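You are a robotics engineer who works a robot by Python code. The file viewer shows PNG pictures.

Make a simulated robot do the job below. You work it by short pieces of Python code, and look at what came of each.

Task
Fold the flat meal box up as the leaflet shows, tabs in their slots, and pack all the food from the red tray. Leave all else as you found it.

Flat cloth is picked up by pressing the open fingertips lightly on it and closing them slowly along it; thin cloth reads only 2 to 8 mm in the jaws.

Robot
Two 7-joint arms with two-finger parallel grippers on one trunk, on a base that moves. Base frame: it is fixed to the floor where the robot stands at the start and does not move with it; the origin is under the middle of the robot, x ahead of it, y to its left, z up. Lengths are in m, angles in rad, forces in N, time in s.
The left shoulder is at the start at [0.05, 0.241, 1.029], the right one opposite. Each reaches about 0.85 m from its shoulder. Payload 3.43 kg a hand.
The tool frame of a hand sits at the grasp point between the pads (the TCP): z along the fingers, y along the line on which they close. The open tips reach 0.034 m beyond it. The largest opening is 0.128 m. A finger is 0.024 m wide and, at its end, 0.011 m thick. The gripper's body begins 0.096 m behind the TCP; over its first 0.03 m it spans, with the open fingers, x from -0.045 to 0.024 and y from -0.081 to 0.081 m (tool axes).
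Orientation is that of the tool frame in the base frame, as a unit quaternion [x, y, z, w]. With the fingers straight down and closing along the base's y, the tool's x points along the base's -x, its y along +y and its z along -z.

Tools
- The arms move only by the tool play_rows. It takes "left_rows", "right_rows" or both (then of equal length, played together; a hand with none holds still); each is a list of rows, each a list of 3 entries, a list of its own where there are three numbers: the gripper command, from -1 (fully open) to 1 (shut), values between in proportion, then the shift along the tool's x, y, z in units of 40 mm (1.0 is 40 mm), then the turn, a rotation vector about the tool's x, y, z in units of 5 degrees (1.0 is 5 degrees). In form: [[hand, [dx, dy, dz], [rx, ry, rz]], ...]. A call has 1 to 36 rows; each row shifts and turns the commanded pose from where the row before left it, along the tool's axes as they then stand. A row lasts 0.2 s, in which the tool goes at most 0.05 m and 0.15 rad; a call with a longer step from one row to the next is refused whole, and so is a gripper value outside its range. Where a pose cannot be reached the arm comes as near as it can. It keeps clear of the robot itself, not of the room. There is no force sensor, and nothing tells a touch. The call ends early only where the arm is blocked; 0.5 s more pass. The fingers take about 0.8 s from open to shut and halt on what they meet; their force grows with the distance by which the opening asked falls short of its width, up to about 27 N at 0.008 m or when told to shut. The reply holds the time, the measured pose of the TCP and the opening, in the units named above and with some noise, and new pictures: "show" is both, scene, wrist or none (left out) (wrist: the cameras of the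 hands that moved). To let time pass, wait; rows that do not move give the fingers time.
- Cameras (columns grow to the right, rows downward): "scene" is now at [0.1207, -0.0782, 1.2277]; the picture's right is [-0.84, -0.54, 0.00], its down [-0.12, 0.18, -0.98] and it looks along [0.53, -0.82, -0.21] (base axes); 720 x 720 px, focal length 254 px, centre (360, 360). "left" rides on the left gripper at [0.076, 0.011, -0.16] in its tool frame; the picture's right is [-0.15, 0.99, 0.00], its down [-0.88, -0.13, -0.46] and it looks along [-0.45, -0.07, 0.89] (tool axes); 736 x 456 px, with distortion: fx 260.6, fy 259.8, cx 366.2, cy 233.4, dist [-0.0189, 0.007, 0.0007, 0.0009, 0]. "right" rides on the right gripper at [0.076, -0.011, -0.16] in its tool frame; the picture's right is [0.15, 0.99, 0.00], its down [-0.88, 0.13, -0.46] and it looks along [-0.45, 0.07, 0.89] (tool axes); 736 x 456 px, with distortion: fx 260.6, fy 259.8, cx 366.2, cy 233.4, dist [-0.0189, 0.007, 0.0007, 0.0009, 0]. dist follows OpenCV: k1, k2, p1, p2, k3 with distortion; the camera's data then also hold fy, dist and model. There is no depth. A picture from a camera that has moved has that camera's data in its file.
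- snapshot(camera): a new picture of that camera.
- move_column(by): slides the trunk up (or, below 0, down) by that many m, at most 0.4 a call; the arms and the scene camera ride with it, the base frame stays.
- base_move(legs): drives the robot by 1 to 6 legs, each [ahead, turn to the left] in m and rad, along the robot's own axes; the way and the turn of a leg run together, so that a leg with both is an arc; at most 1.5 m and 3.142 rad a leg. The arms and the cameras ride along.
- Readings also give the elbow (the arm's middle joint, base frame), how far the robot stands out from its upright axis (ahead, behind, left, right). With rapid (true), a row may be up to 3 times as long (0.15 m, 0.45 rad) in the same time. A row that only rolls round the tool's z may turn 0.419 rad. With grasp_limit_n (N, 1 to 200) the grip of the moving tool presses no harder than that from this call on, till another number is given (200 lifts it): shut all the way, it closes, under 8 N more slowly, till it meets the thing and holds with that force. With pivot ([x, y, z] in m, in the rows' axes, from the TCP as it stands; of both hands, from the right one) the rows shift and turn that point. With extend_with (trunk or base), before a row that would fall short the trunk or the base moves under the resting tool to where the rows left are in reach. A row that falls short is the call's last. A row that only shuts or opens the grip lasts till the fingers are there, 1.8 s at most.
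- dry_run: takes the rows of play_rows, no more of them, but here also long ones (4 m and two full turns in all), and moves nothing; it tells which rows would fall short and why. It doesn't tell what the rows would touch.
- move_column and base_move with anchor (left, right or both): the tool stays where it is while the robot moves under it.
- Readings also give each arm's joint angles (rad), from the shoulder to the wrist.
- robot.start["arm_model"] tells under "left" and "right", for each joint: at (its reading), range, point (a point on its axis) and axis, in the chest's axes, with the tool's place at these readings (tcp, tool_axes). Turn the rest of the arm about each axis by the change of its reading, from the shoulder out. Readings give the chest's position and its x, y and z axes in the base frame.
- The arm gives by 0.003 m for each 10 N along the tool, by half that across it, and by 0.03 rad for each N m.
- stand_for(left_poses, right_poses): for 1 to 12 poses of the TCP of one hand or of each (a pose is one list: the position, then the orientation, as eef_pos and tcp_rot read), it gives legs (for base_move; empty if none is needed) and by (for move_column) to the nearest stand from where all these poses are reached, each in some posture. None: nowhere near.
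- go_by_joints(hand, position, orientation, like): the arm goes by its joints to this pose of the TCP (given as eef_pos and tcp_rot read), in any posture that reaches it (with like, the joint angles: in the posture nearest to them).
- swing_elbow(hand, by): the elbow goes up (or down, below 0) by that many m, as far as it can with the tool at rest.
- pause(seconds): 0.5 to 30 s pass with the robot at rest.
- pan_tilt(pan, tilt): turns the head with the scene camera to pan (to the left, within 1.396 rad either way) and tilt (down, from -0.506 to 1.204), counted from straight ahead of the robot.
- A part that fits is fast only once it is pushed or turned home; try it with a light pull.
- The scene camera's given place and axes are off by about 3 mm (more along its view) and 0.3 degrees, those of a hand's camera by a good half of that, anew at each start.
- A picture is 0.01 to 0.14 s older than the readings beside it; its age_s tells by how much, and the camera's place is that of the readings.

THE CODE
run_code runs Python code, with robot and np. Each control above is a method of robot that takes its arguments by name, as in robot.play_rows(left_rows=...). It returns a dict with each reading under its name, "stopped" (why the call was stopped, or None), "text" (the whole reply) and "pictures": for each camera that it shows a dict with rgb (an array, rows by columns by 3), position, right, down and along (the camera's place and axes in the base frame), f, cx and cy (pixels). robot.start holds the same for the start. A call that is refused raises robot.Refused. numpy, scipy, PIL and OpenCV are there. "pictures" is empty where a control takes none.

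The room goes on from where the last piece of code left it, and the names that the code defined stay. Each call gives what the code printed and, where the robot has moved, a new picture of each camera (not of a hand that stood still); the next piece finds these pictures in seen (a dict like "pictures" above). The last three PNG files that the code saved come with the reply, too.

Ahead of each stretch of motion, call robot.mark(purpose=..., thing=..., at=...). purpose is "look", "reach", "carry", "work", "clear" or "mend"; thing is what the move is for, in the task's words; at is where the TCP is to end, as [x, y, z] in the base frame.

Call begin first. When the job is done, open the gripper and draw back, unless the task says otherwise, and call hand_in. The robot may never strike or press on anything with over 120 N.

Request:
begin()

```text
The code runs in /workdir/runs/start0.
t: 0.0
left_eef_pos: [0.439, -0.0318, 0.9904]
left_tcp_rot: [-0.001, 1.0, 0.001, 0.0]
left_width: 0.1282
left_joint angles: [1.77, 0.009, -1.169, 1.269, 1.653, -2.011, 1.319]
left_elbow: [0.351, 0.2269, 1.0979]
right_eef_pos: [0.3835, -0.4464, 0.955]
right_tcp_rot: [-0.001, 1.0, 0.0, 0.0]
right_width: 0.128
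right_joint angles: [-0.161, 2.032, 0.318, 1.74, 2.042, -1.62, 0.293]
right_elbow: [0.0897, -0.5167, 1.1678]
trunk travel left (down, up): [-0.2, 0.201]
robot x, y, heading: [0.0007, 0.0021, 0.003]
stands out: [0.484, 0.28, 0.299, 0.584]
chest position: [0.0005, -0.0002, 1.0288]
chest axes: [[1.0, 0.0, 0.0], [0.0, 1.0, 0.0], [0.0, 0.0, 1.0]]
head pan, tilt: [-0.997, 0.215]
at 0 s; pictures: scene, right, left
```

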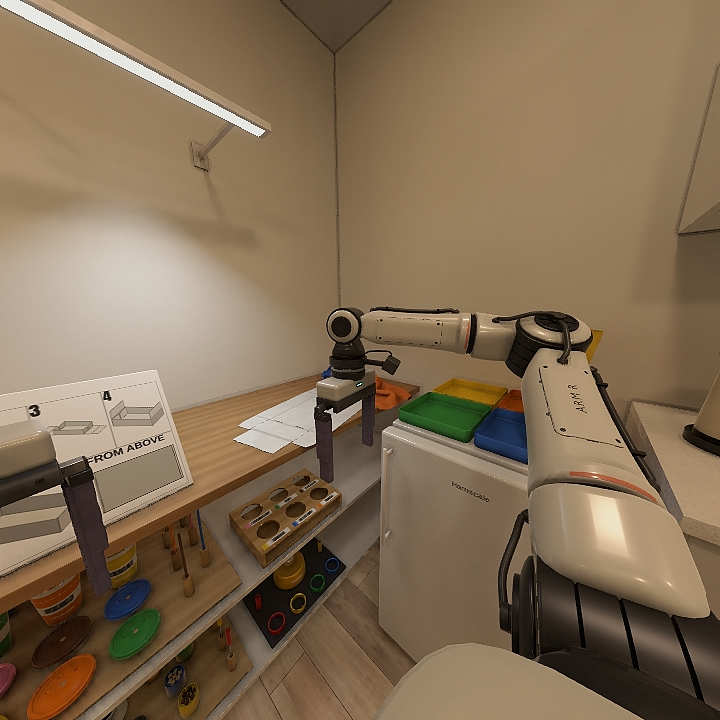

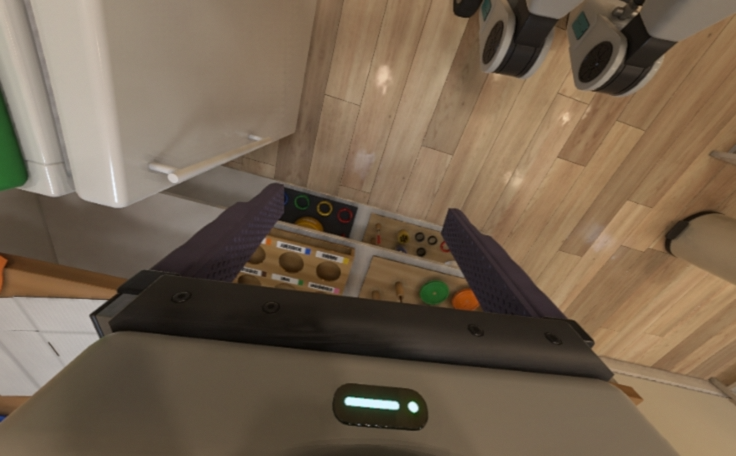

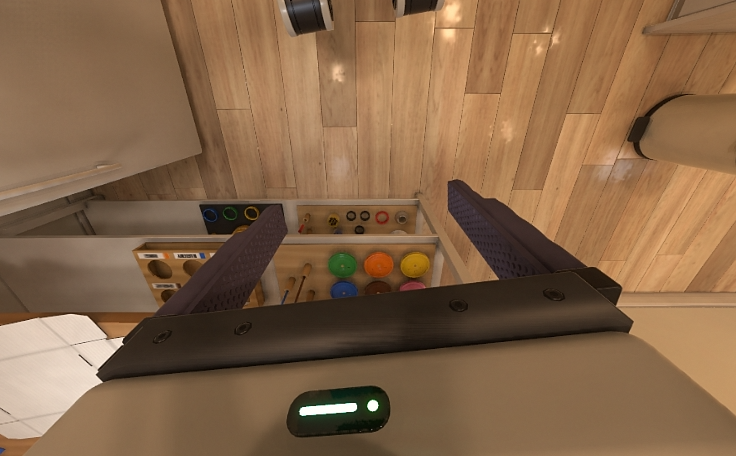

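```python
print({k:v for k,v in robot.start.items() if k not in('pictures','text')})
print([m for m in dir(robot) if not m.startswith('_')])
robot.mark(purpose="look", thing="meal box and leaflet", at=[0.439,-0.032,0.99])
r=robot.pan_tilt(pan=-0.45,tilt=0.4)
print(r['text'])
p=r['pictures']['scene']
print({k:v for k,v in p.items() if k!='rgb'})
```

```text
{'stopped': None, 't': 0.0, 'left_eef_pos': [0.439, -0.0318, 0.9904], 'left_tcp_rot': [-0.001, 1.0, 0.001, 0.0], 'left_width': 0.1282, 'left_joint angles': [1.77, 0.009, -1.169, 1.269, 1.653, -2.011, 1.319], 'left_elbow': [0.351, 0.2269, 1.0979], 'right_eef_pos': [0.3835, -0.4464, 0.955], 'right_tcp_rot': [-0.001, 1.0, 0.0, 0.0], 'right_width': 0.128, 'right_joint angles': [-0.161, 2.032, 0.318, 1.74, 2.042, -1.62, 0.293], 'right_elbow': [0.0897, -0.5167, 1.1678], 'trunk travel left (down, up)': [-0.2, 0.201], 'robot x, y, heading': [0.0007, 0.0021, 0.003], 'stands out': [0.484, 0.28, 0.299, 0.584], 'chest position': [0.0005, -0.0002, 1.0288], 'chest axes': [[1.0, 0.0, 0.0], [0.0, 1.0, 0.0], [0.0, 0.0, 1.0]], 'head pan, tilt': [-0.997, 0.215], 'arm_model': {'left': {'at': [1.76907, 0.00838, -1.17007, 1.26833, 1.65265, -2.0101, 1.31982], 'range': [[-1.15192, 2.96706], [-0.40143, 2.56563], [-2.56563, 2.56563], [0.03491, 2.51327], [-2.86234, 2.86234], [-2.00713, 2.00713], [-3.00197, 3.00197]], 'point': [[0.05, 0.1768, 0.0], [0.05, 0.2412, 0.0], [0.1412, 0.2419, 0.0183], [0.3525, 0.2253, 0.0687], [0.3933, 0.1468, 0.111], [0.4394, -0.032, 0.1977], [0.4394, -0.032, 0.1427]], 'axis': [[0.0, -1.0, 0.0], [-0.1969, 0.0, 0.9804], [-0.9804, -0.0083, -0.1969], [0.1845, -0.39, -0.9021], [-0.2258, 0.8765, -0.4251], [-0.9684, -0.2493, 0.0003], [0.0004, -0.0001, 1.0]], 'slides': [False, False, False, False, False, False, False], 'tcp':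 [0.4393, -0.032, -0.0383], 'tool_axes': [[-1.0, -0.001, 0.0004], [-0.001, 1.0, 0.0001], [-0.0004, 0.0001, -1.0]]}, 'right': {'at': [-0.16092, 2.03174, 0.31782, 1.74027, 2.04221, -1.61897, 0.29252], 'range': [[-1.15192, 2.96706], [-0.40143, 2.56563], [-2.56563, 2.56563], [0.03491, 2.51327], [-2.86234, 2.86234], [-2.00713, 2.00713], [-3.00197, 3.00197]], 'point': [[0.05, -0.1767, 0.0], [0.05, -0.2411, 0.0], [0.0566, -0.3244, 0.0408], [0.0918, -0.516, 0.1386], [0.1883, -0.5055, 0.1523], [0.3834, -0.4468, 0.1621], [0.3834, -0.4468, 0.1071]], 'axis': [[0.0, -1.0, 0.0], [-0.9871, 0.0, 0.1603], [0.0713, -0.8956, 0.439], [-0.1721, 0.4225, 0.8899], [0.9564, 0.2882, 0.0482], [0.2885, -0.9575, 0.0001], [0.0001, -0.0001, -1.0]], 'slides': [False, False, False, False, False, False, False], 'tcp': [0.3834, -0.4468, -0.0739], 'tool_axes': [[-1.0, -0.0001, -0.0001], [-0.0001, 1.0, -0.0001], [0.0001, -0.0001, -1.0]]}}}
['Refused', 'start']
t: 1.4
left_eef_pos: [0.439, -0.0318, 0.9904]
left_tcp_rot: [-0.001, 1.0, 0.001, 0.0]
left_width: 0.1282
left_joint angles: [1.77, 0.009, -1.169, 1.269, 1.653, -2.011, 1.319]
left_elbow: [0.351, 0.2269, 1.0979]
right_eef_pos: [0.3835, -0.4464, 0.955]
right_tcp_rot: [-0.001, 1.0, 0.0, 0.0]
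right_width: 0.128
right_joint angles: [-0.161, 2.032, 0.318, 1.74, 2.042, -1.62, 0.293]
right_elbow: [0.0897, -0.5167, 1.1678]
trunk travel left (down, up): [-0.2, 0.201]
robot x, y, heading: [0.0007, 0.0021, 0.003]
stands out: [0.484, 0.28, 0.299, 0.584]
chest position: [0.0005, -0.0002, 1.0287]
chest axes: [[1.0, 0.0, 0.0], [0.0, 1.0, 0.0], [0.0, 0.0, 1.0]]
head pan, tilt: [-0.45, 0.4]
{'position': array([ 0.1533, -0.0403,  1.2104]), 'right': array([-0.4352, -0.9003,  0.    ]), 'down': array([-0.3508,  0.1696, -0.921 ]), 'along': array([ 0.8292, -0.4008, -0.3896]), 'f': 253.7, 'cx': 360.0, 'cy': 360.0, 'age_s': 0.023}
at 1 s; pictures: scene
```

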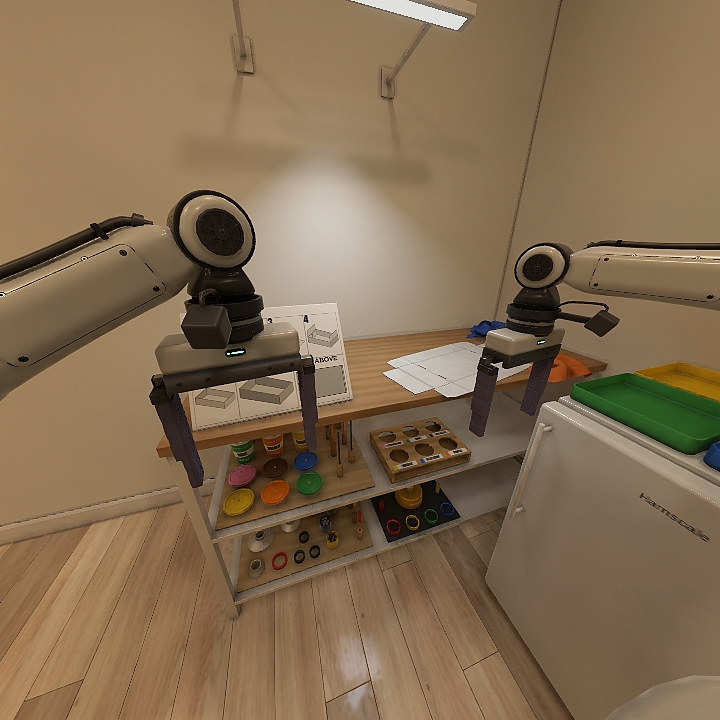

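```python
from PIL import Image
import cv2, os
def crop(img,box,s,name):
    if isinstance(img,dict): img=img['rgb']
    im=Image.fromarray(np.asarray(img).astype('uint8')).crop(box)
    im=im.resize((int(im.width*s),int(im.height*s)),Image.BICUBIC); im.save(name)
P0=robot.start['pictures']['scene']; P1=seen['scene']
crop(P0,(220,290,620,490),3,'a.png')
crop(P1,(350,280,720,480),3,'b.png')
crop(P0,(0,350,240,590),4,'c.png')
print(os.getcwd(), os.listdir('.'))
```

```text
/workdir/runs/start0 ['now.json', '.link', '.new', 'a.png', '.mark', 'c.png', '.shown', 'printed.txt', 'pics', 'b.png']
at 1 s; pictures: a.png, b.png, c.png
```

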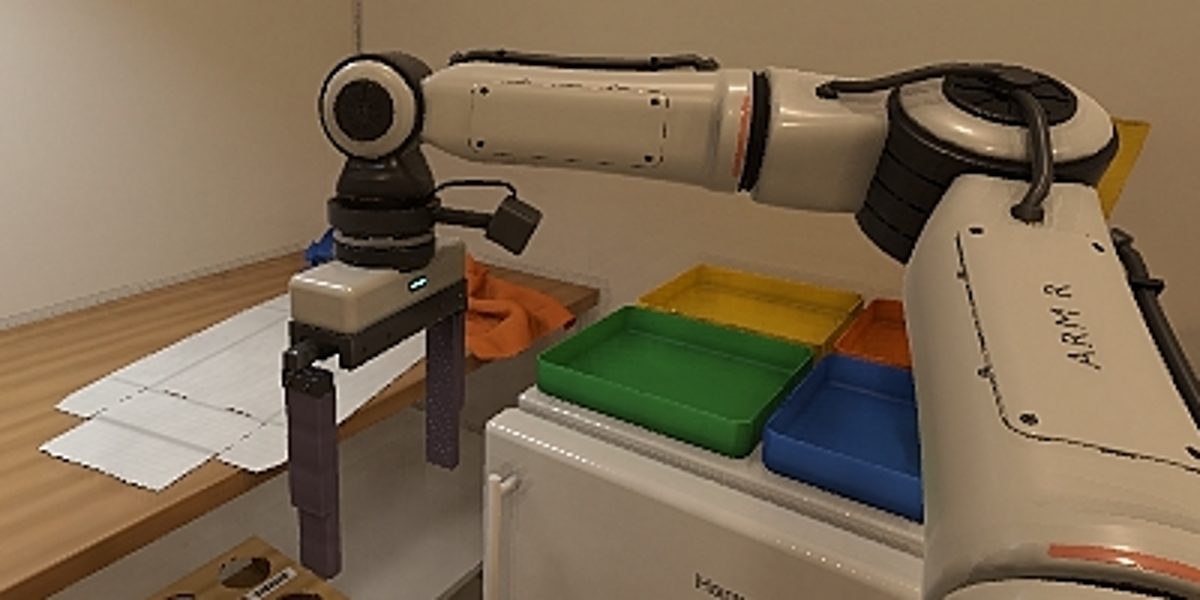

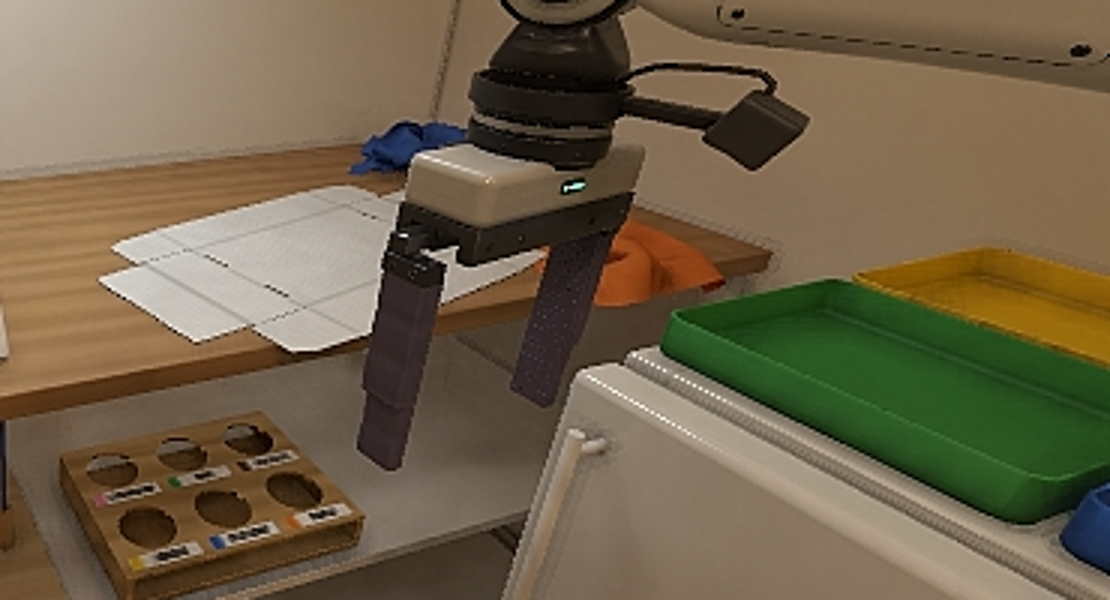

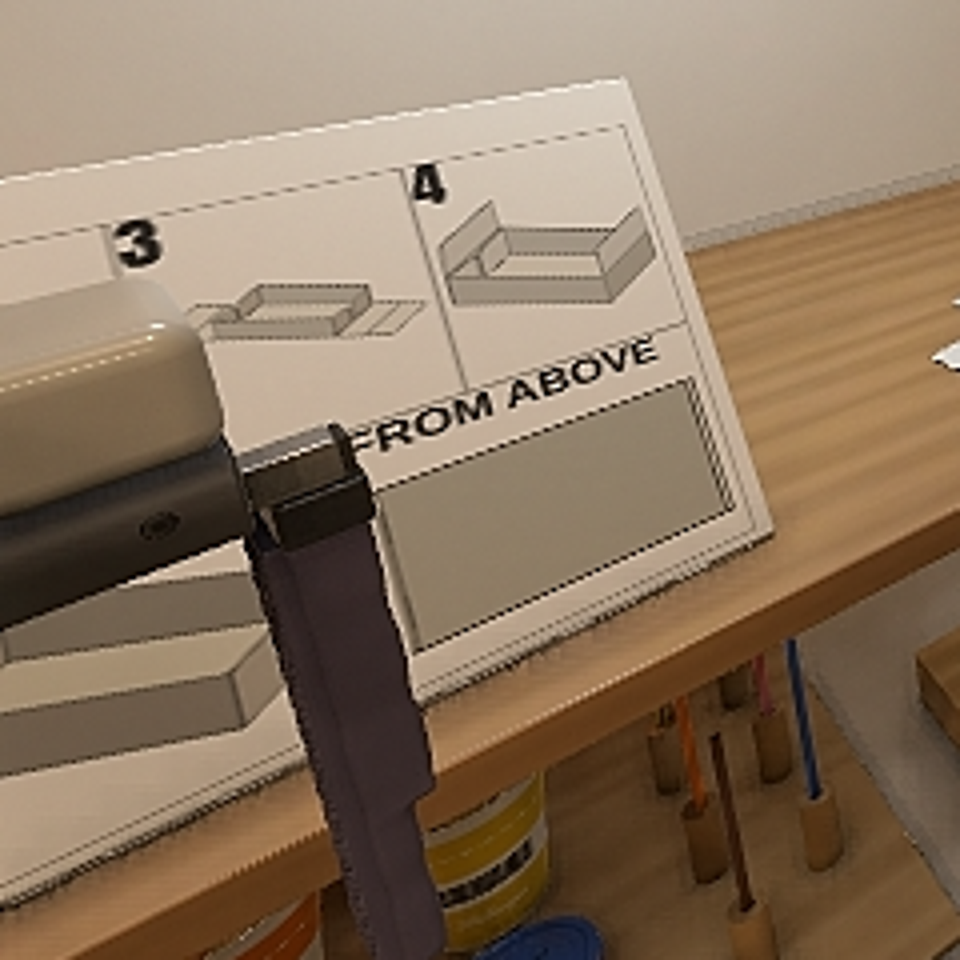

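```python
robot.mark(purpose="look", thing="red tray", at=[0.439,-0.032,0.99])
r=robot.pan_tilt(pan=1.39,tilt=0.3)
P2=r['pictures']['scene']
print({k:v for k,v in P2.items() if k!='rgb'})
```

```text
{'position': array([0.0869, 0.0918, 1.2197]), 'right': array([ 0.9834, -0.1815,  0.    ]), 'down': array([-0.0536, -0.2903, -0.9554]), 'along': array([ 0.1735,  0.9396, -0.2952]), 'f': 253.7, 'cx': 360.0, 'cy': 360.0, 'age_s': 0.02}
at 4 s; pictures: scene
```

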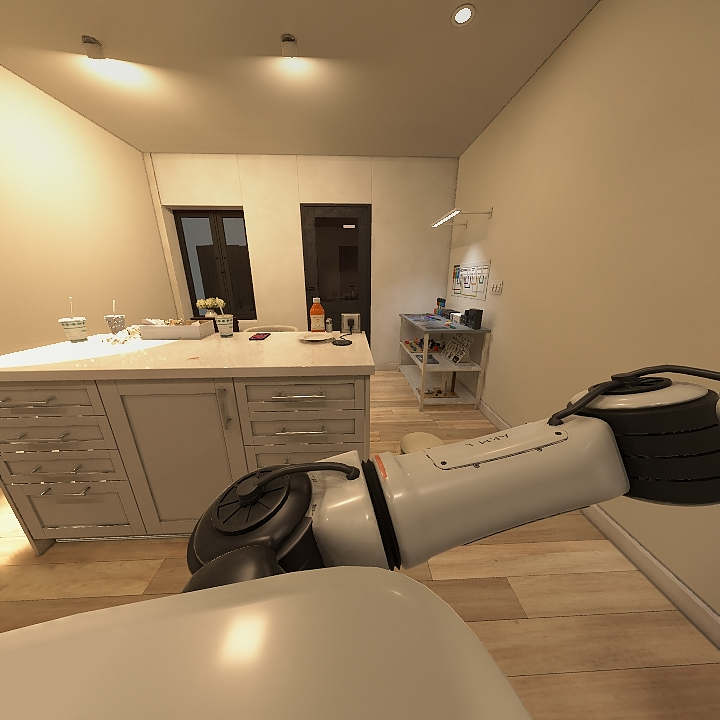

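```python
crop(P2,(30,270,390,390),3.5,'a.png')
crop(P2,(380,240,520,420),5,'b.png')
```

```text
at 4 s; pictures: a.png, b.png
```

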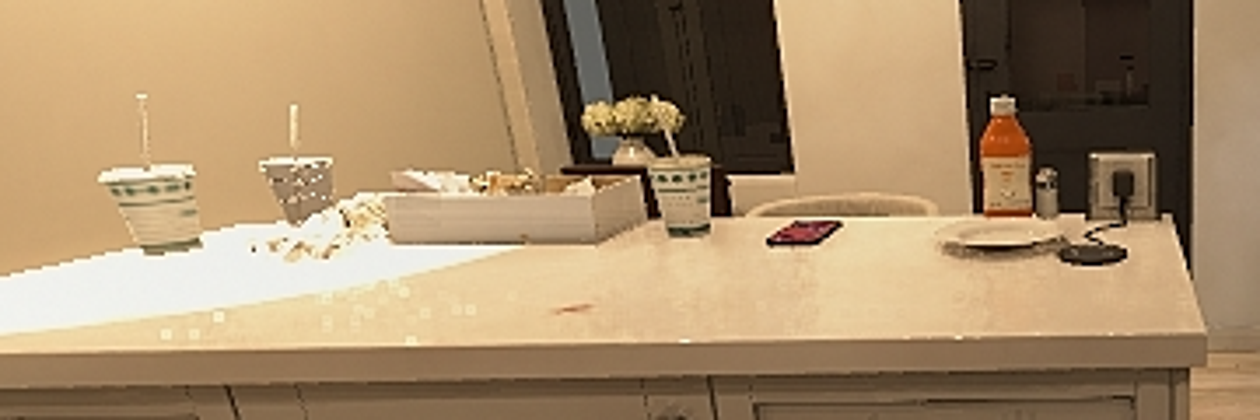

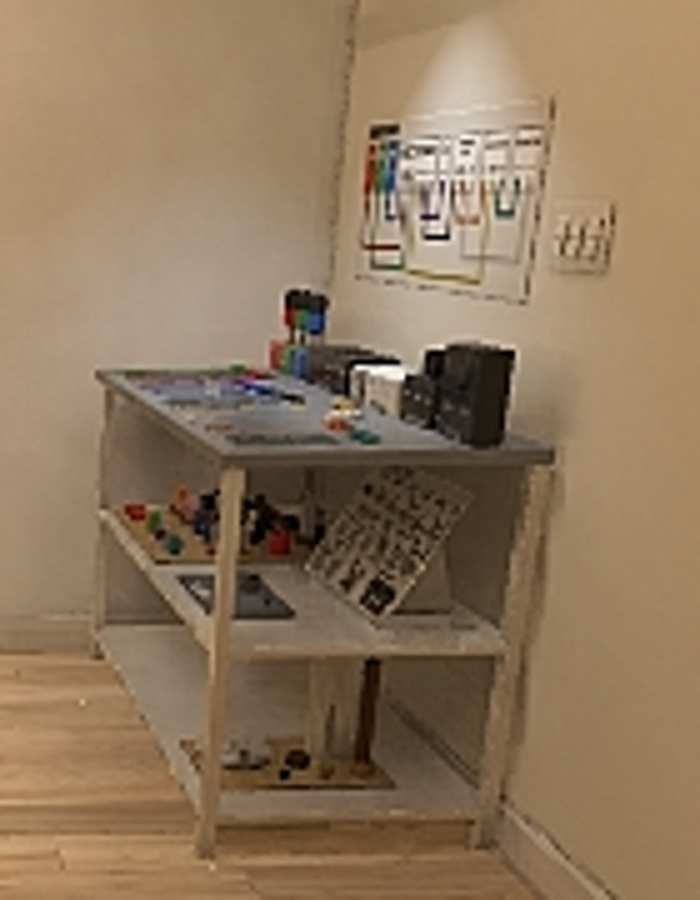

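```python
r=robot.pan_tilt(pan=-1.39,tilt=0.35)
P3=r['pictures']['scene']
print({k:v for k,v in P3.items() if k!='rgb'})
```

```text
{'position': array([ 0.0867, -0.0916,  1.215 ]), 'right': array([-0.9836, -0.1804,  0.    ]), 'down': array([-0.0619,  0.3374, -0.9393]), 'along': array([ 0.1694, -0.9239, -0.343 ]), 'f': 253.7, 'cx': 360.0, 'cy': 360.0, 'age_s': 0.036}
at 6 s; pictures: scene
```

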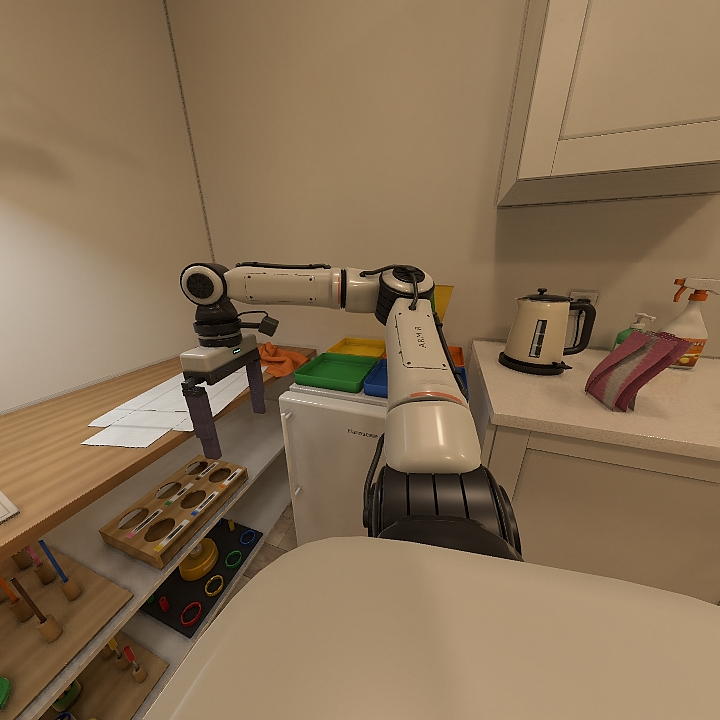

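```python
def ray(P,u,v):
    f=P['f']; fy=P.get('fy',f)
    if P.get('dist') is not None:
        K=np.array([[f,0,P['cx']],[0,fy,P['cy']],[0,0,1.]])
        x,y=cv2.undistortPoints(np.array([[[u,v]]],float),K,np.array(P['dist'],float))[0,0]
    else: x,y=(u-P['cx'])/f,(v-P['cy'])/fy
    d=np.array(P['along'])+x*np.array(P['right'])+y*np.array(P['down'])
    return np.array(P['position']),d/np.linalg.norm(d)
def onz(P,u,v,z):
    o,d=ray(P,u,v); return o+d*(z-o[2])/d[2]
def tri(*obs):
    A=np.zeros((3,3));b=np.zeros(3);R=[]
    for P,u,v in obs:
        o,d=ray(P,u,v);M=np.eye(3)-np.outer(d,d);A+=M;b+=M@o;R.append((o,M))
    x=np.linalg.solve(A,b); return x.round(4),[round(float(np.linalg.norm(M@(x-o))),4) for o,M in R]
def proj(P,X):
    X=np.atleast_2d(np.array(X,float))-np.array(P['position'])
    c=np.stack([X@np.array(P['right']),X@np.array(P['down']),X@np.array(P['along'])],1)
    x=c[:,0]/c[:,2];y=c[:,1]/c[:,2]
    if P.get('dist') is not None:
        k1,k2,p1,p2,k3=P['dist'];r2=x*x+y*y;s=1+k1*r2+k2*r2**2+k3*r2**3
        x,y=x*s+2*p1*x*y+p2*(r2+2*x*x),y*s+p1*(r2+2*y*y)+2*p2*x*y
    return np.stack([P['cx']+P['f']*x,P['cy']+P.get('fy',P['f'])*y],1)
L0=robot.start['pictures']['left'];R0=robot.start['pictures']['right']
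print({k:v for k,v in L0.items() if k!='rgb'})
print('floor leg',onz(P1,236,615,0), 'fridge foot',onz(P1,486,580,0), onz(L0,202,152,0),onz(R0,297,132,0))
print('wall',onz(P1,0,545,0),onz(P1,200,500,0))
print('green pot', tri((P1,309,483),(L0,342,264),(R0,434,292)))
print('box corner', tri((P1,383,373),(P0,233,439),(P3,81,443)))
print('island',onz(P2,40,556,0),onz(P2,366,530,0))
crop(L0,(0,280,200,456),5,'a.png')
crop(R0,(0,230,200,456),4,'b.png')
crop(P3,(250,270,500,420),4,'c.png')
```

```text
{'position': array([ 0.3636, -0.0208,  1.1508]), 'right': array([ 1.468e-01,  9.892e-01, -4.000e-04]), 'down': array([ 0.8804, -0.1305,  0.4559]), 'along': array([ 0.4509, -0.0673, -0.89  ]), 'f': 260.6, 'cx': 366.2, 'cy': 233.4, 'fy': 259.8, 'dist': array([-0.0189,  0.007 ,  0.0007,  0.0009,  0.    ]), 'model': 'radial', 'age_s': 0.047}
floor leg [0.7876289  0.15267771 0.        ] fridge foot [ 0.46791103 -0.75422104  0.        ] [ 0.45118063 -0.75038393  0.        ] [ 0.45692413 -0.71585706  0.        ]
wall [1.51168299 1.10074947 0.        ] [1.38020762 0.31099444 0.        ]
green pot (array([ 0.8111, -0.1639,  0.4665]), [0.0052, 0.004, 0.0018])
box corner (array([ 0.8965, -0.496 ,  0.7887]), [0.0012, 0.0007, 0.0013])
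island [-1.22132172  1.20638263  0.        ] [0.29662667 1.05773461 0.        ]
at 6 s; pictures: a.png, b.png, c.png
```

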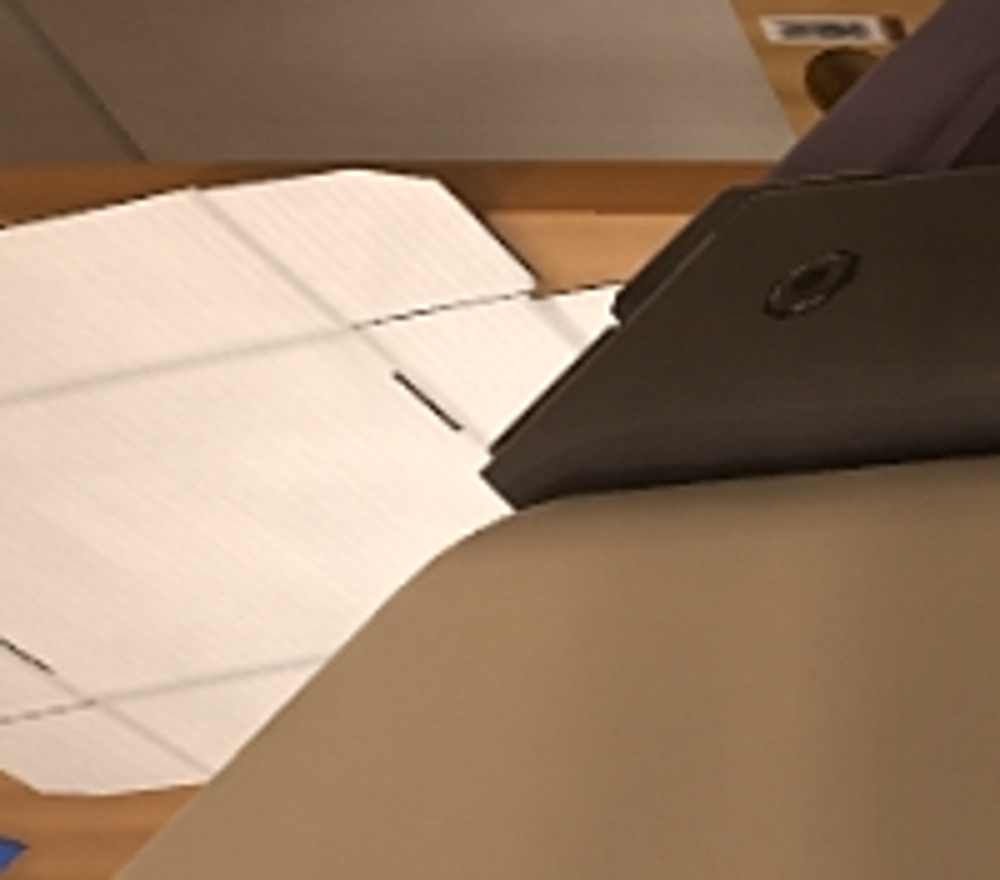

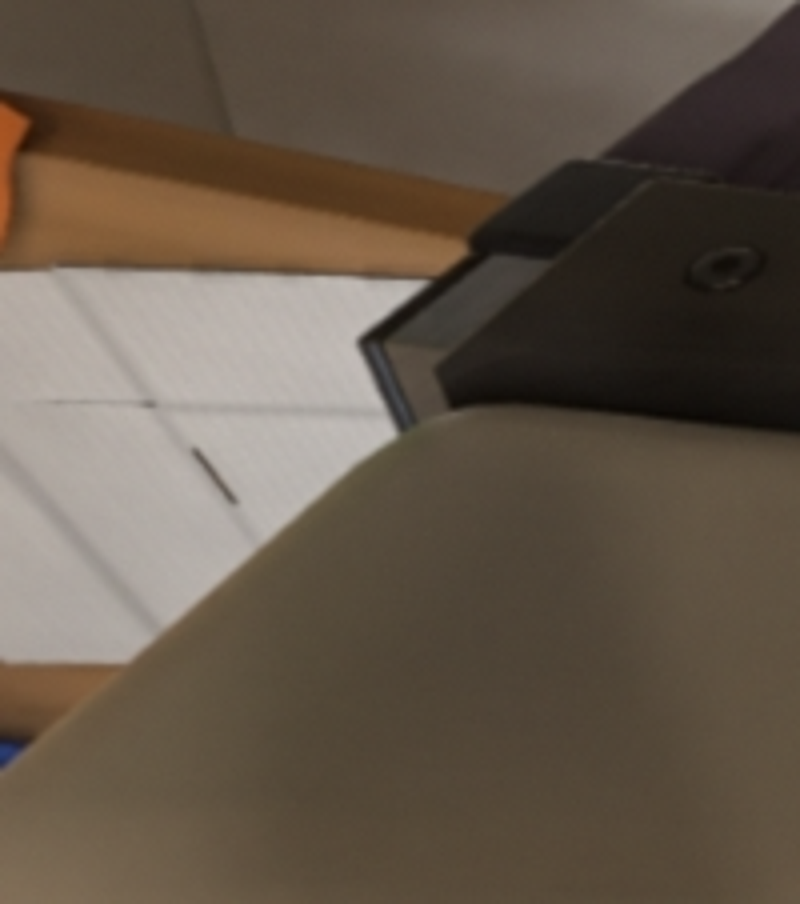

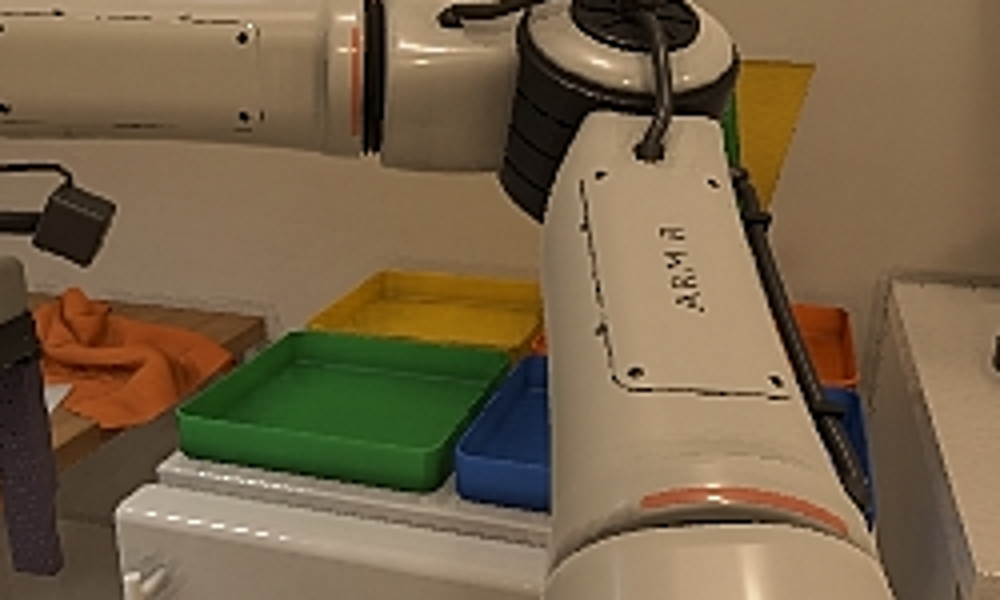

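```python
robot.mark(purpose="look", thing="red tray", at=[0.1,0.43,0.99])
r=robot.pan_tilt(pan=1.39,tilt=0.25)
r=robot.base_move(legs=[[0,1.4]])
print(r['text'])
P4=r['pictures']['scene']
print({k:v for k,v in P4.items() if k!='rgb'})
```

```text
t: 13.2
left_eef_pos: [0.1037, 0.4287, 0.9896]
left_tcp_rot: [-0.647, 0.763, 0.0, 0.0]
left_width: 0.1282
left_joint angles: [1.768, 0.009, -1.169, 1.269, 1.653, -2.011, 1.319]
left_elbow: [-0.1653, 0.3841, 1.0978]
right_eef_pos: [0.5041, 0.3047, 0.9537]
right_tcp_rot: [-0.647, 0.763, 0.001, 0.0]
right_width: 0.128
right_joint angles: [-0.162, 2.032, 0.318, 1.74, 2.042, -1.618, 0.293]
right_elbow: [0.5225, 0.0044, 1.167]
trunk travel left (down, up): [-0.2, 0.201]
robot x, y, heading: [0.0001, -0.0032, 1.409]
stands out: [0.485, 0.28, 0.299, 0.584]
chest position: [0.0007, -0.0003, 1.0288]
chest axes: [[0.1639, 0.9865, 0.0001], [-0.9865, 0.1639, 0.0002], [0.0002, -0.0001, 1.0]]
head pan, tilt: [1.389, 0.251]
{'position': array([-0.0762,  0.1007,  1.2243]), 'right': array([0.3401, 0.9404, 0.    ]), 'down': array([ 0.2333, -0.0843, -0.9688]), 'along': array([-0.911 ,  0.3294, -0.248 ]), 'f': 253.7, 'cx': 360.0, 'cy': 360.0, 'age_s': 0.046}
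at 13 s; pictures: scene, right, left
```

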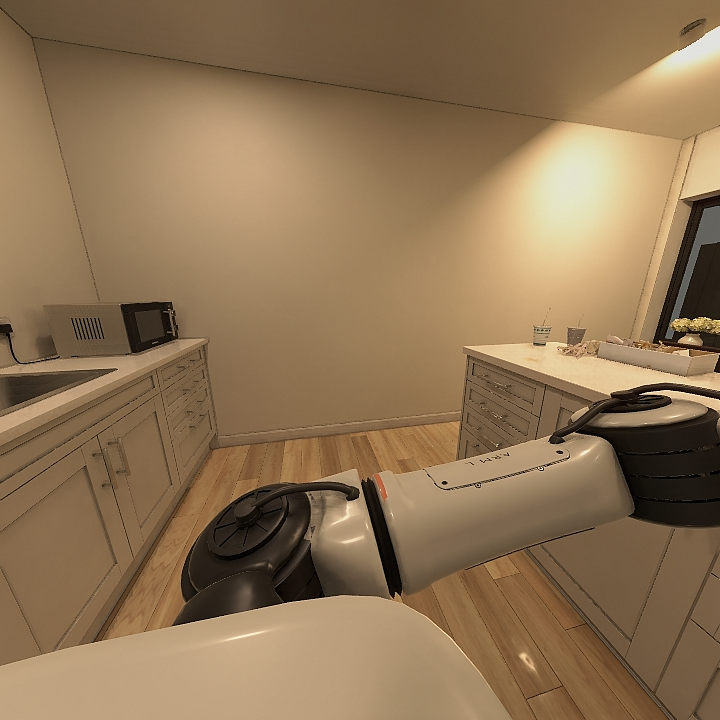

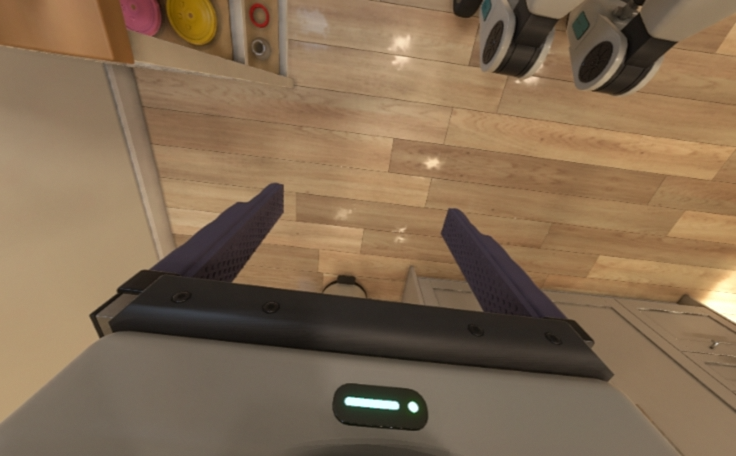

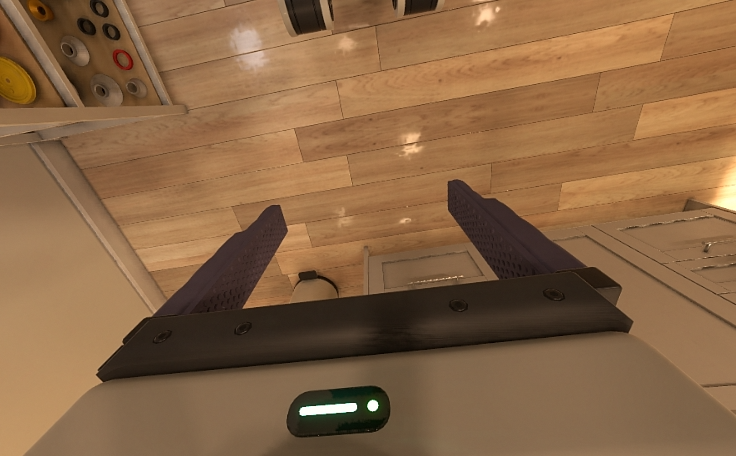

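```python
robot.mark(purpose="look", thing="leaflet", at=[0.1,0.43,0.99])
r=robot.pan_tilt(pan=-1.39,tilt=0.35)
P5=r['pictures']['scene']
print({k:v for k,v in P5.items() if k!='rgb'})
```

```text
{'position': array([0.1045, 0.0706, 1.2149]), 'right': array([ 0.0163, -0.9999,  0.    ]), 'down': array([-0.3445, -0.0056, -0.9388]), 'along': array([ 0.9386,  0.0153, -0.3445]), 'f': 253.7, 'cx': 360.0, 'cy': 360.0, 'age_s': 0.029}
at 16 s; pictures: scene
```

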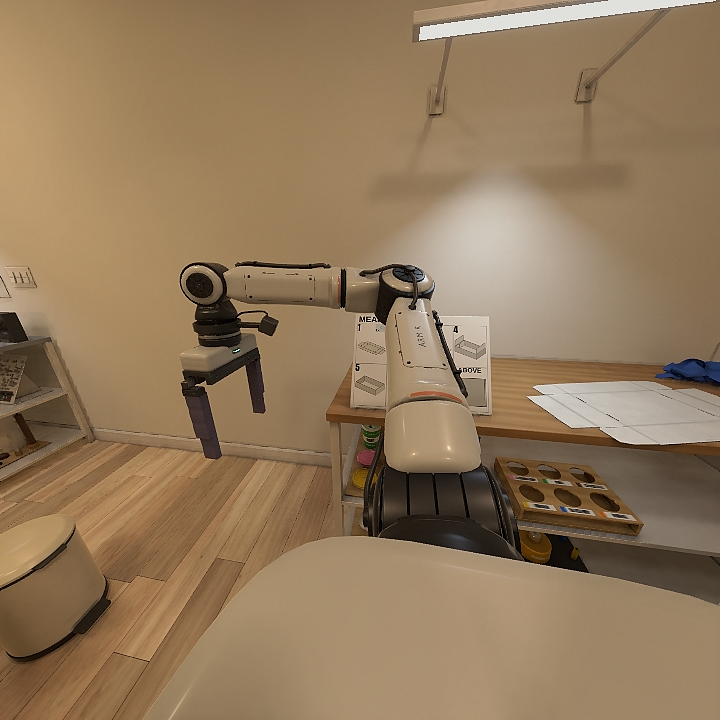

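```python
from PIL import ImageDraw
def topview(P,z,x0,x1,y0,y1,s=1500,name=None,grid=0.05):
    # up = +x, left = +y
    xs=np.arange(x1,x0,-1/s);ys=np.arange(y1,y0,-1/s)
    Y,X=np.meshgrid(ys,xs)
    uv=proj(P,np.stack([X.ravel(),Y.ravel(),np.full(X.size,z)],1)).reshape(X.shape+(2,)).astype('float32')
    im=cv2.remap(np.asarray(P['rgb']).astype('uint8'),uv[...,0]-0.5,uv[...,1]-0.5,cv2.INTER_CUBIC)
    im=Image.fromarray(im);d=ImageDraw.Draw(im)
    if grid:
        for x in np.arange(np.ceil(x0/grid)*grid,x1,grid):
            d.text((2,(x1-x)*s-5),'%.2f'%x,fill=(255,255,0))
            for y in np.arange(np.ceil(y0/grid)*grid,y1,grid):
                u,v=(y1-y)*s,(x1-x)*s; d.line([u-3,v,u+3,v],fill=(255,0,0));d.line([u,v-3,u,v+3],fill=(255,0,0))
        for y in np.arange(np.ceil(y0/grid)*grid,y1,grid): d.text(((y1-y)*s-12,2),'%.2f'%y,fill=(255,255,0))
    if name: im.save(name)
    return im
print(tri((P1,383,373),(P0,233,439),(P3,81,443),(P5,527,397)))
topview(P5,0.787,0.65,1.45,-1.35,0.25,800,'a.png',0.1)
topview(P1,0.787,0.65,1.45,-1.35,0.25,800,'b.png',0.1)
crop(P5,(330,300,520,430),6,'c.png')
```

```text
(array([ 0.8912, -0.4931,  0.7921]), [0.0007, 0.0005, 0.0019, 0.0014])
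at 16 s; pictures: a.png, b.png, c.png
```

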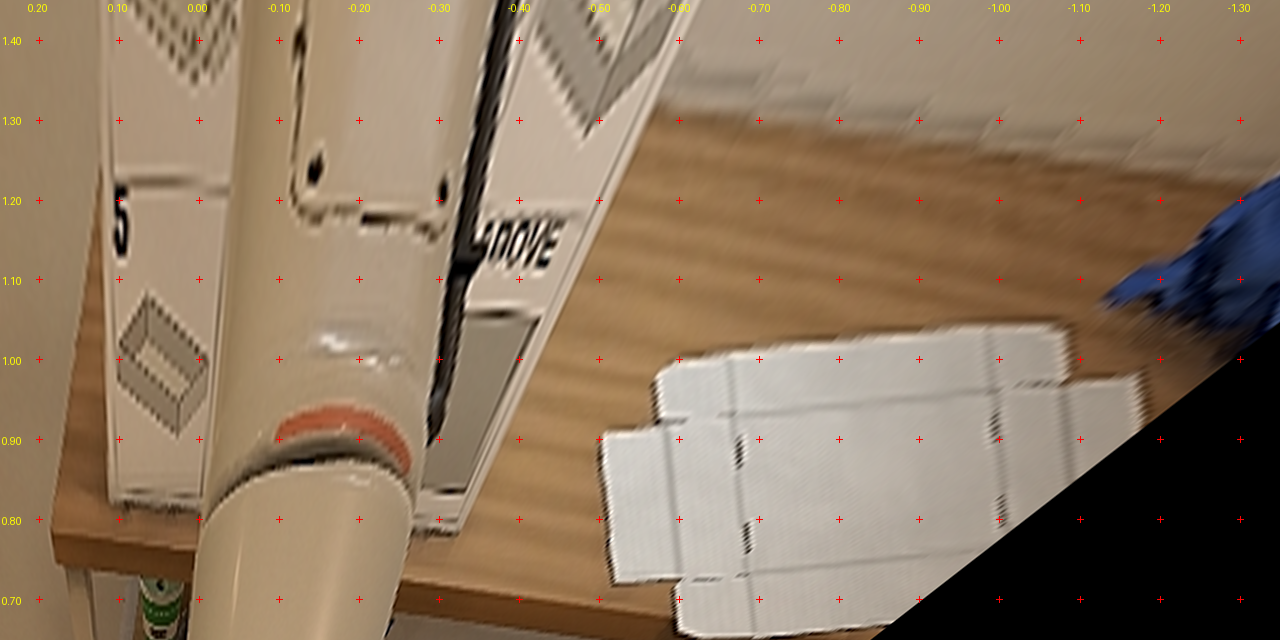

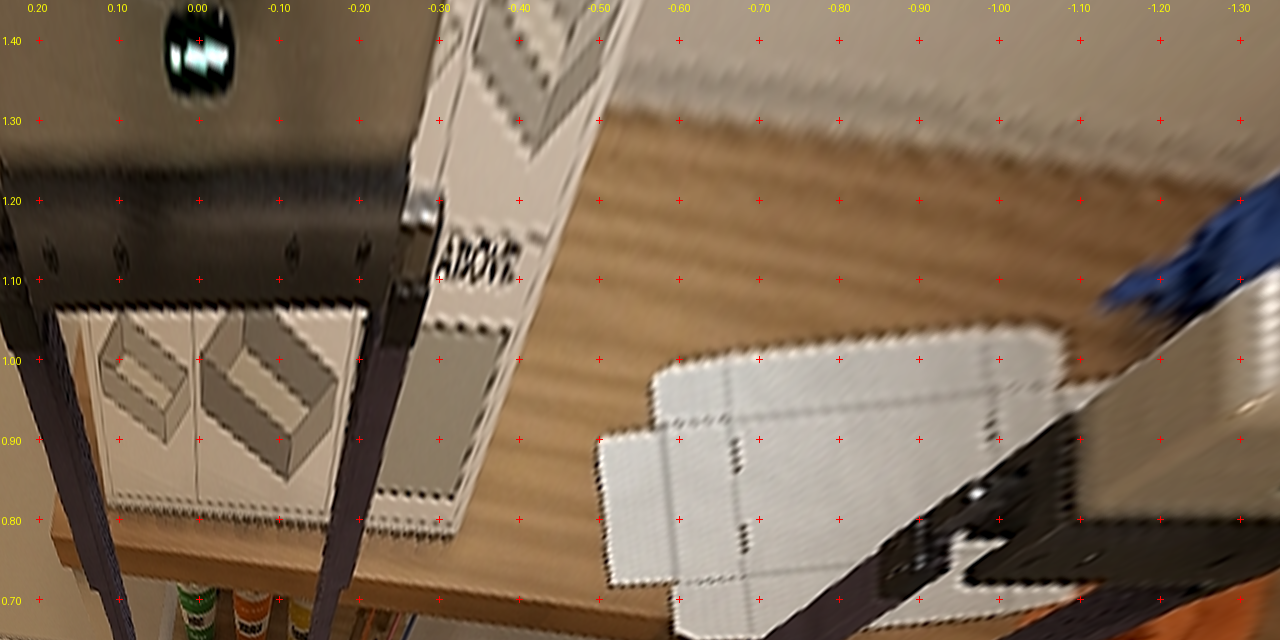

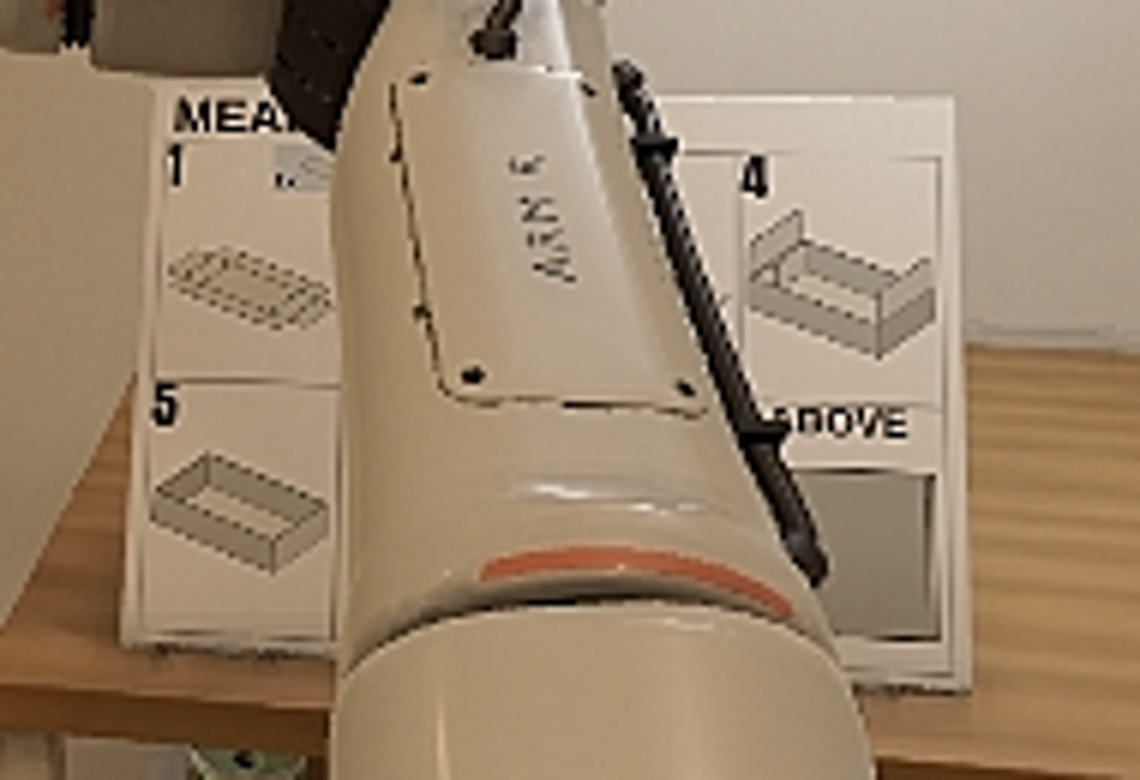

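```python
robot.mark(purpose="look", thing="red tray", at=[0.1,0.43,1.18])
r=robot.move_column(by=0.19)
print(r['text'])
P6=robot.snapshot(camera='scene')['pictures']['scene']
Image.fromarray(P6['rgb']).save('a.png')
r=robot.pan_tilt(pan=0.35,tilt=0.25)
P7=r['pictures']['scene']
print({k:v for k,v in P7.items() if k!='rgb'})
```

```text
t: 18.9
left_eef_pos: [0.104, 0.4284, 1.1794]
left_tcp_rot: [-0.647, 0.763, 0.0, 0.0]
left_width: 0.1282
left_joint angles: [1.772, 0.007, -1.168, 1.264, 1.653, -2.012, 1.319]
left_elbow: [-0.166, 0.3814, 1.2883]
right_eef_pos: [0.5037, 0.3053, 1.1438]
right_tcp_rot: [-0.647, 0.763, 0.001, 0.0]
right_width: 0.128
right_joint angles: [-0.161, 2.037, 0.318, 1.737, 2.047, -1.62, 0.29]
right_elbow: [0.524, 0.0054, 1.3582]
trunk travel left (down, up): [-0.39, 0.011]
robot x, y, heading: [0.0001, -0.0032, 1.409]
stands out: [0.484, 0.28, 0.299, 0.584]
chest position: [0.001, -0.0007, 1.2168]
chest axes: [[0.1637, 0.9865, 0.0001], [-0.9865, 0.1637, 0.0], [0.0, 0.0, 1.0]]
head pan, tilt: [-1.389, 0.353]
{'position': array([-0.0059,  0.1608,  1.412 ]), 'right': array([0.9826, 0.1859, 0.    ]), 'down': array([ 0.046 , -0.2429, -0.969 ]), 'along': array([-0.1801,  0.9521, -0.2472]), 'f': 253.7, 'cx': 360.0, 'cy': 360.0, 'age_s': 0.029}
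at 21 s; pictures: scene, right, left, a.png
```

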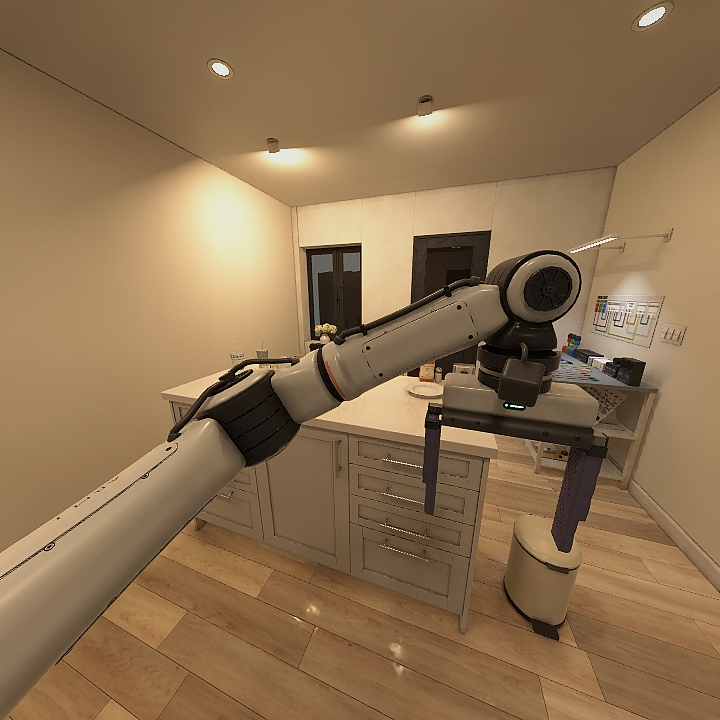

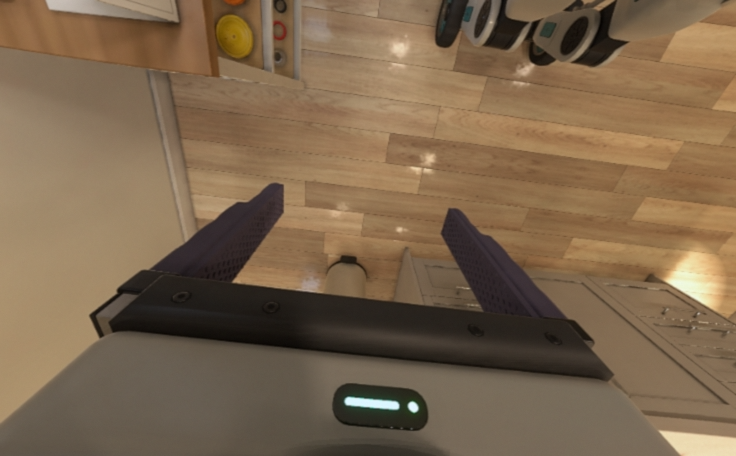

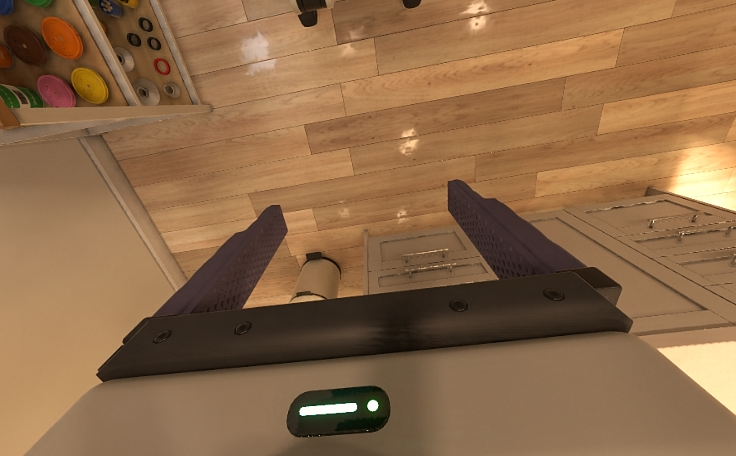

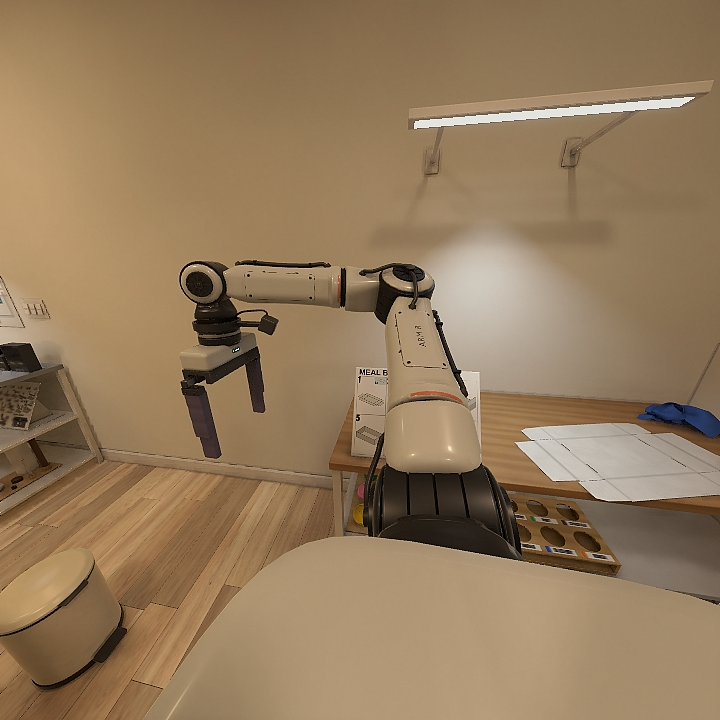

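```python
from scipy.spatial.transform import Rotation as Rot, Slerp
S={'r':r}
def upd(r):
    S['r']=r; return r
def meas(h):
    r=S['r']; return np.array(r[h+'_eef_pos']),Rot.from_quat(r[h+'_tcp_rot'])
CMD={h:meas(h) for h in('left','right')}
GR={'left':-1.,'right':-1.}
def sync(h=None):
    for k in ([h] if h else ['left','right']): CMD[k]=meas(k)
def g_of(w): return float(np.clip(1-2*w/0.128,-1,1))
def Rdown(yaw): # fingers down, tool y along base y turned by yaw
    return Rot.from_euler('z',yaw)*Rot.from_quat([0,1,0,0])
def Rzy(z,y):
    z=np.array(z,float);z/=np.linalg.norm(z);y=np.array(y,float);y-=z*(y@z);y/=np.linalg.norm(y)
    return Rot.from_matrix(np.stack([np.cross(y,z),y,z],1))
def nsteps(p0,R0,p1,R1,v=0.045,w=0.14):
    return max(1,int(np.ceil(max(np.linalg.norm(p1-p0)/v,(R0.inv()*R1).magnitude()/w)-1e-9)))
def interp(p0,R0,g0,p1,R1,g1,n):
    rv=(R0.inv()*R1).as_rotvec()
    return [(p0+(p1-p0)*k/n,R0*Rot.from_rotvec(rv*k/n),g0+(g1-g0)*k/n) for k in range(1,n+1)]
def path(h,wps,v=0.045,w=0.14,start=None):
    # wps: (pos,R,grip[,v]) ; None keeps
    p,R=CMD[h];g=GR[h]
    if start is not None: p,R,g=start
    out=[]
    for wp in wps:
        p1=p if wp[0] is None else np.array(wp[0],float);R1=R if wp[1] is None else wp[1];g1=g if wp[2] is None else wp[2]
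        n=nsteps(p,R,p1,R1,wp[3] if len(wp)>3 else v,w)
        out+=interp(p,R,g,p1,R1,g1,n);p,R,g=p1,R1,g1
    return out
def torows(h,poses,start=None):
    p,R=CMD[h] if start is None else start;rows=[]
    for p1,R1,g in poses:
        rows.append([float(np.clip(g,-1,1)),(R.inv().apply(p1-p)/0.04).tolist(),((R.inv()*R1).as_rotvec()/np.radians(5)).tolist()]);p,R=p1,R1
    return rows
def stretch(h,poses,n):
    # resample a pose list to n rows
    if len(poses)==n: return poses
    P=[(CMD[h][0],CMD[h][1],GR[h])]+poses;m=len(poses);out=[]
    for k in range(1,n+1):
        t=k*m/n;i=min(int(t),m-1);f=t-i;a,b=P[i],P[i+1]
        out.append((a[0]+(b[0]-a[0])*f,a[1]*Rot.from_rotvec((a[1].inv()*b[1]).as_rotvec()*f),a[2]+(b[2]-a[2])*f))
    return out
def play(left=None,right=None,show=None,pad='stretch',**kw):
    D={h:p for h,p in(('left',left),('right',right)) if p}
    n=max(len(p) for p in D.values())
    for h in D:
        D[h]=stretch(h,D[h],n) if pad=='stretch' else D[h]+[D[h][-1]]*(n-len(D[h]))
    for i in range(0,n,36):
        a={h+'_rows':torows(h,D[h][i:i+36]) for h in D}
        if show and i+36>=n: a['show']=show
        r=upd(robot.play_rows(**a,**kw))
        for h in D:
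            q=D[h][i:i+36][-1];CMD[h]=(q[0],q[1]);GR[h]=q[2]
        if r['stopped']:
            print('STOPPED',r['stopped']);print(r['text']);break
    for h in D:
        p,R=meas(h);print(h,'at',p.round(4),'err',((p-CMD[h][0])*1000).round(1),'mm',np.degrees((R*CMD[h][1].inv()).as_rotvec()).round(1),'deg w',r[h+'_width'],'q',r[h+'_joint angles'])
    return r
def dry(left=None,right=None):
    for h,p in(('left',left),('right',right)):
        if p:
            if len(p)>36: p=[p[int(round(i))] for i in np.linspace(0,len(p)-1,36)]
            t=robot.dry_run(**{h+'_rows':torows(h,p)})['text'];print(h,t[:600])
hd=1.409;Rh=Rot.from_euler('z',hd)
pl=Rh.apply([0.33,0.27,0])+[0,0,1.0];pr=Rh.apply([0.33,-0.27,0])+[0,0,1.0]
Lp=path('left',[(pl,Rdown(hd),-1)]);Rp=path('right',[(pr,Rdown(hd),-1)])
dry(Lp,Rp)
```

```text
left every row is in reach
right every row is in reach
at 21 s; pictures: scene
```

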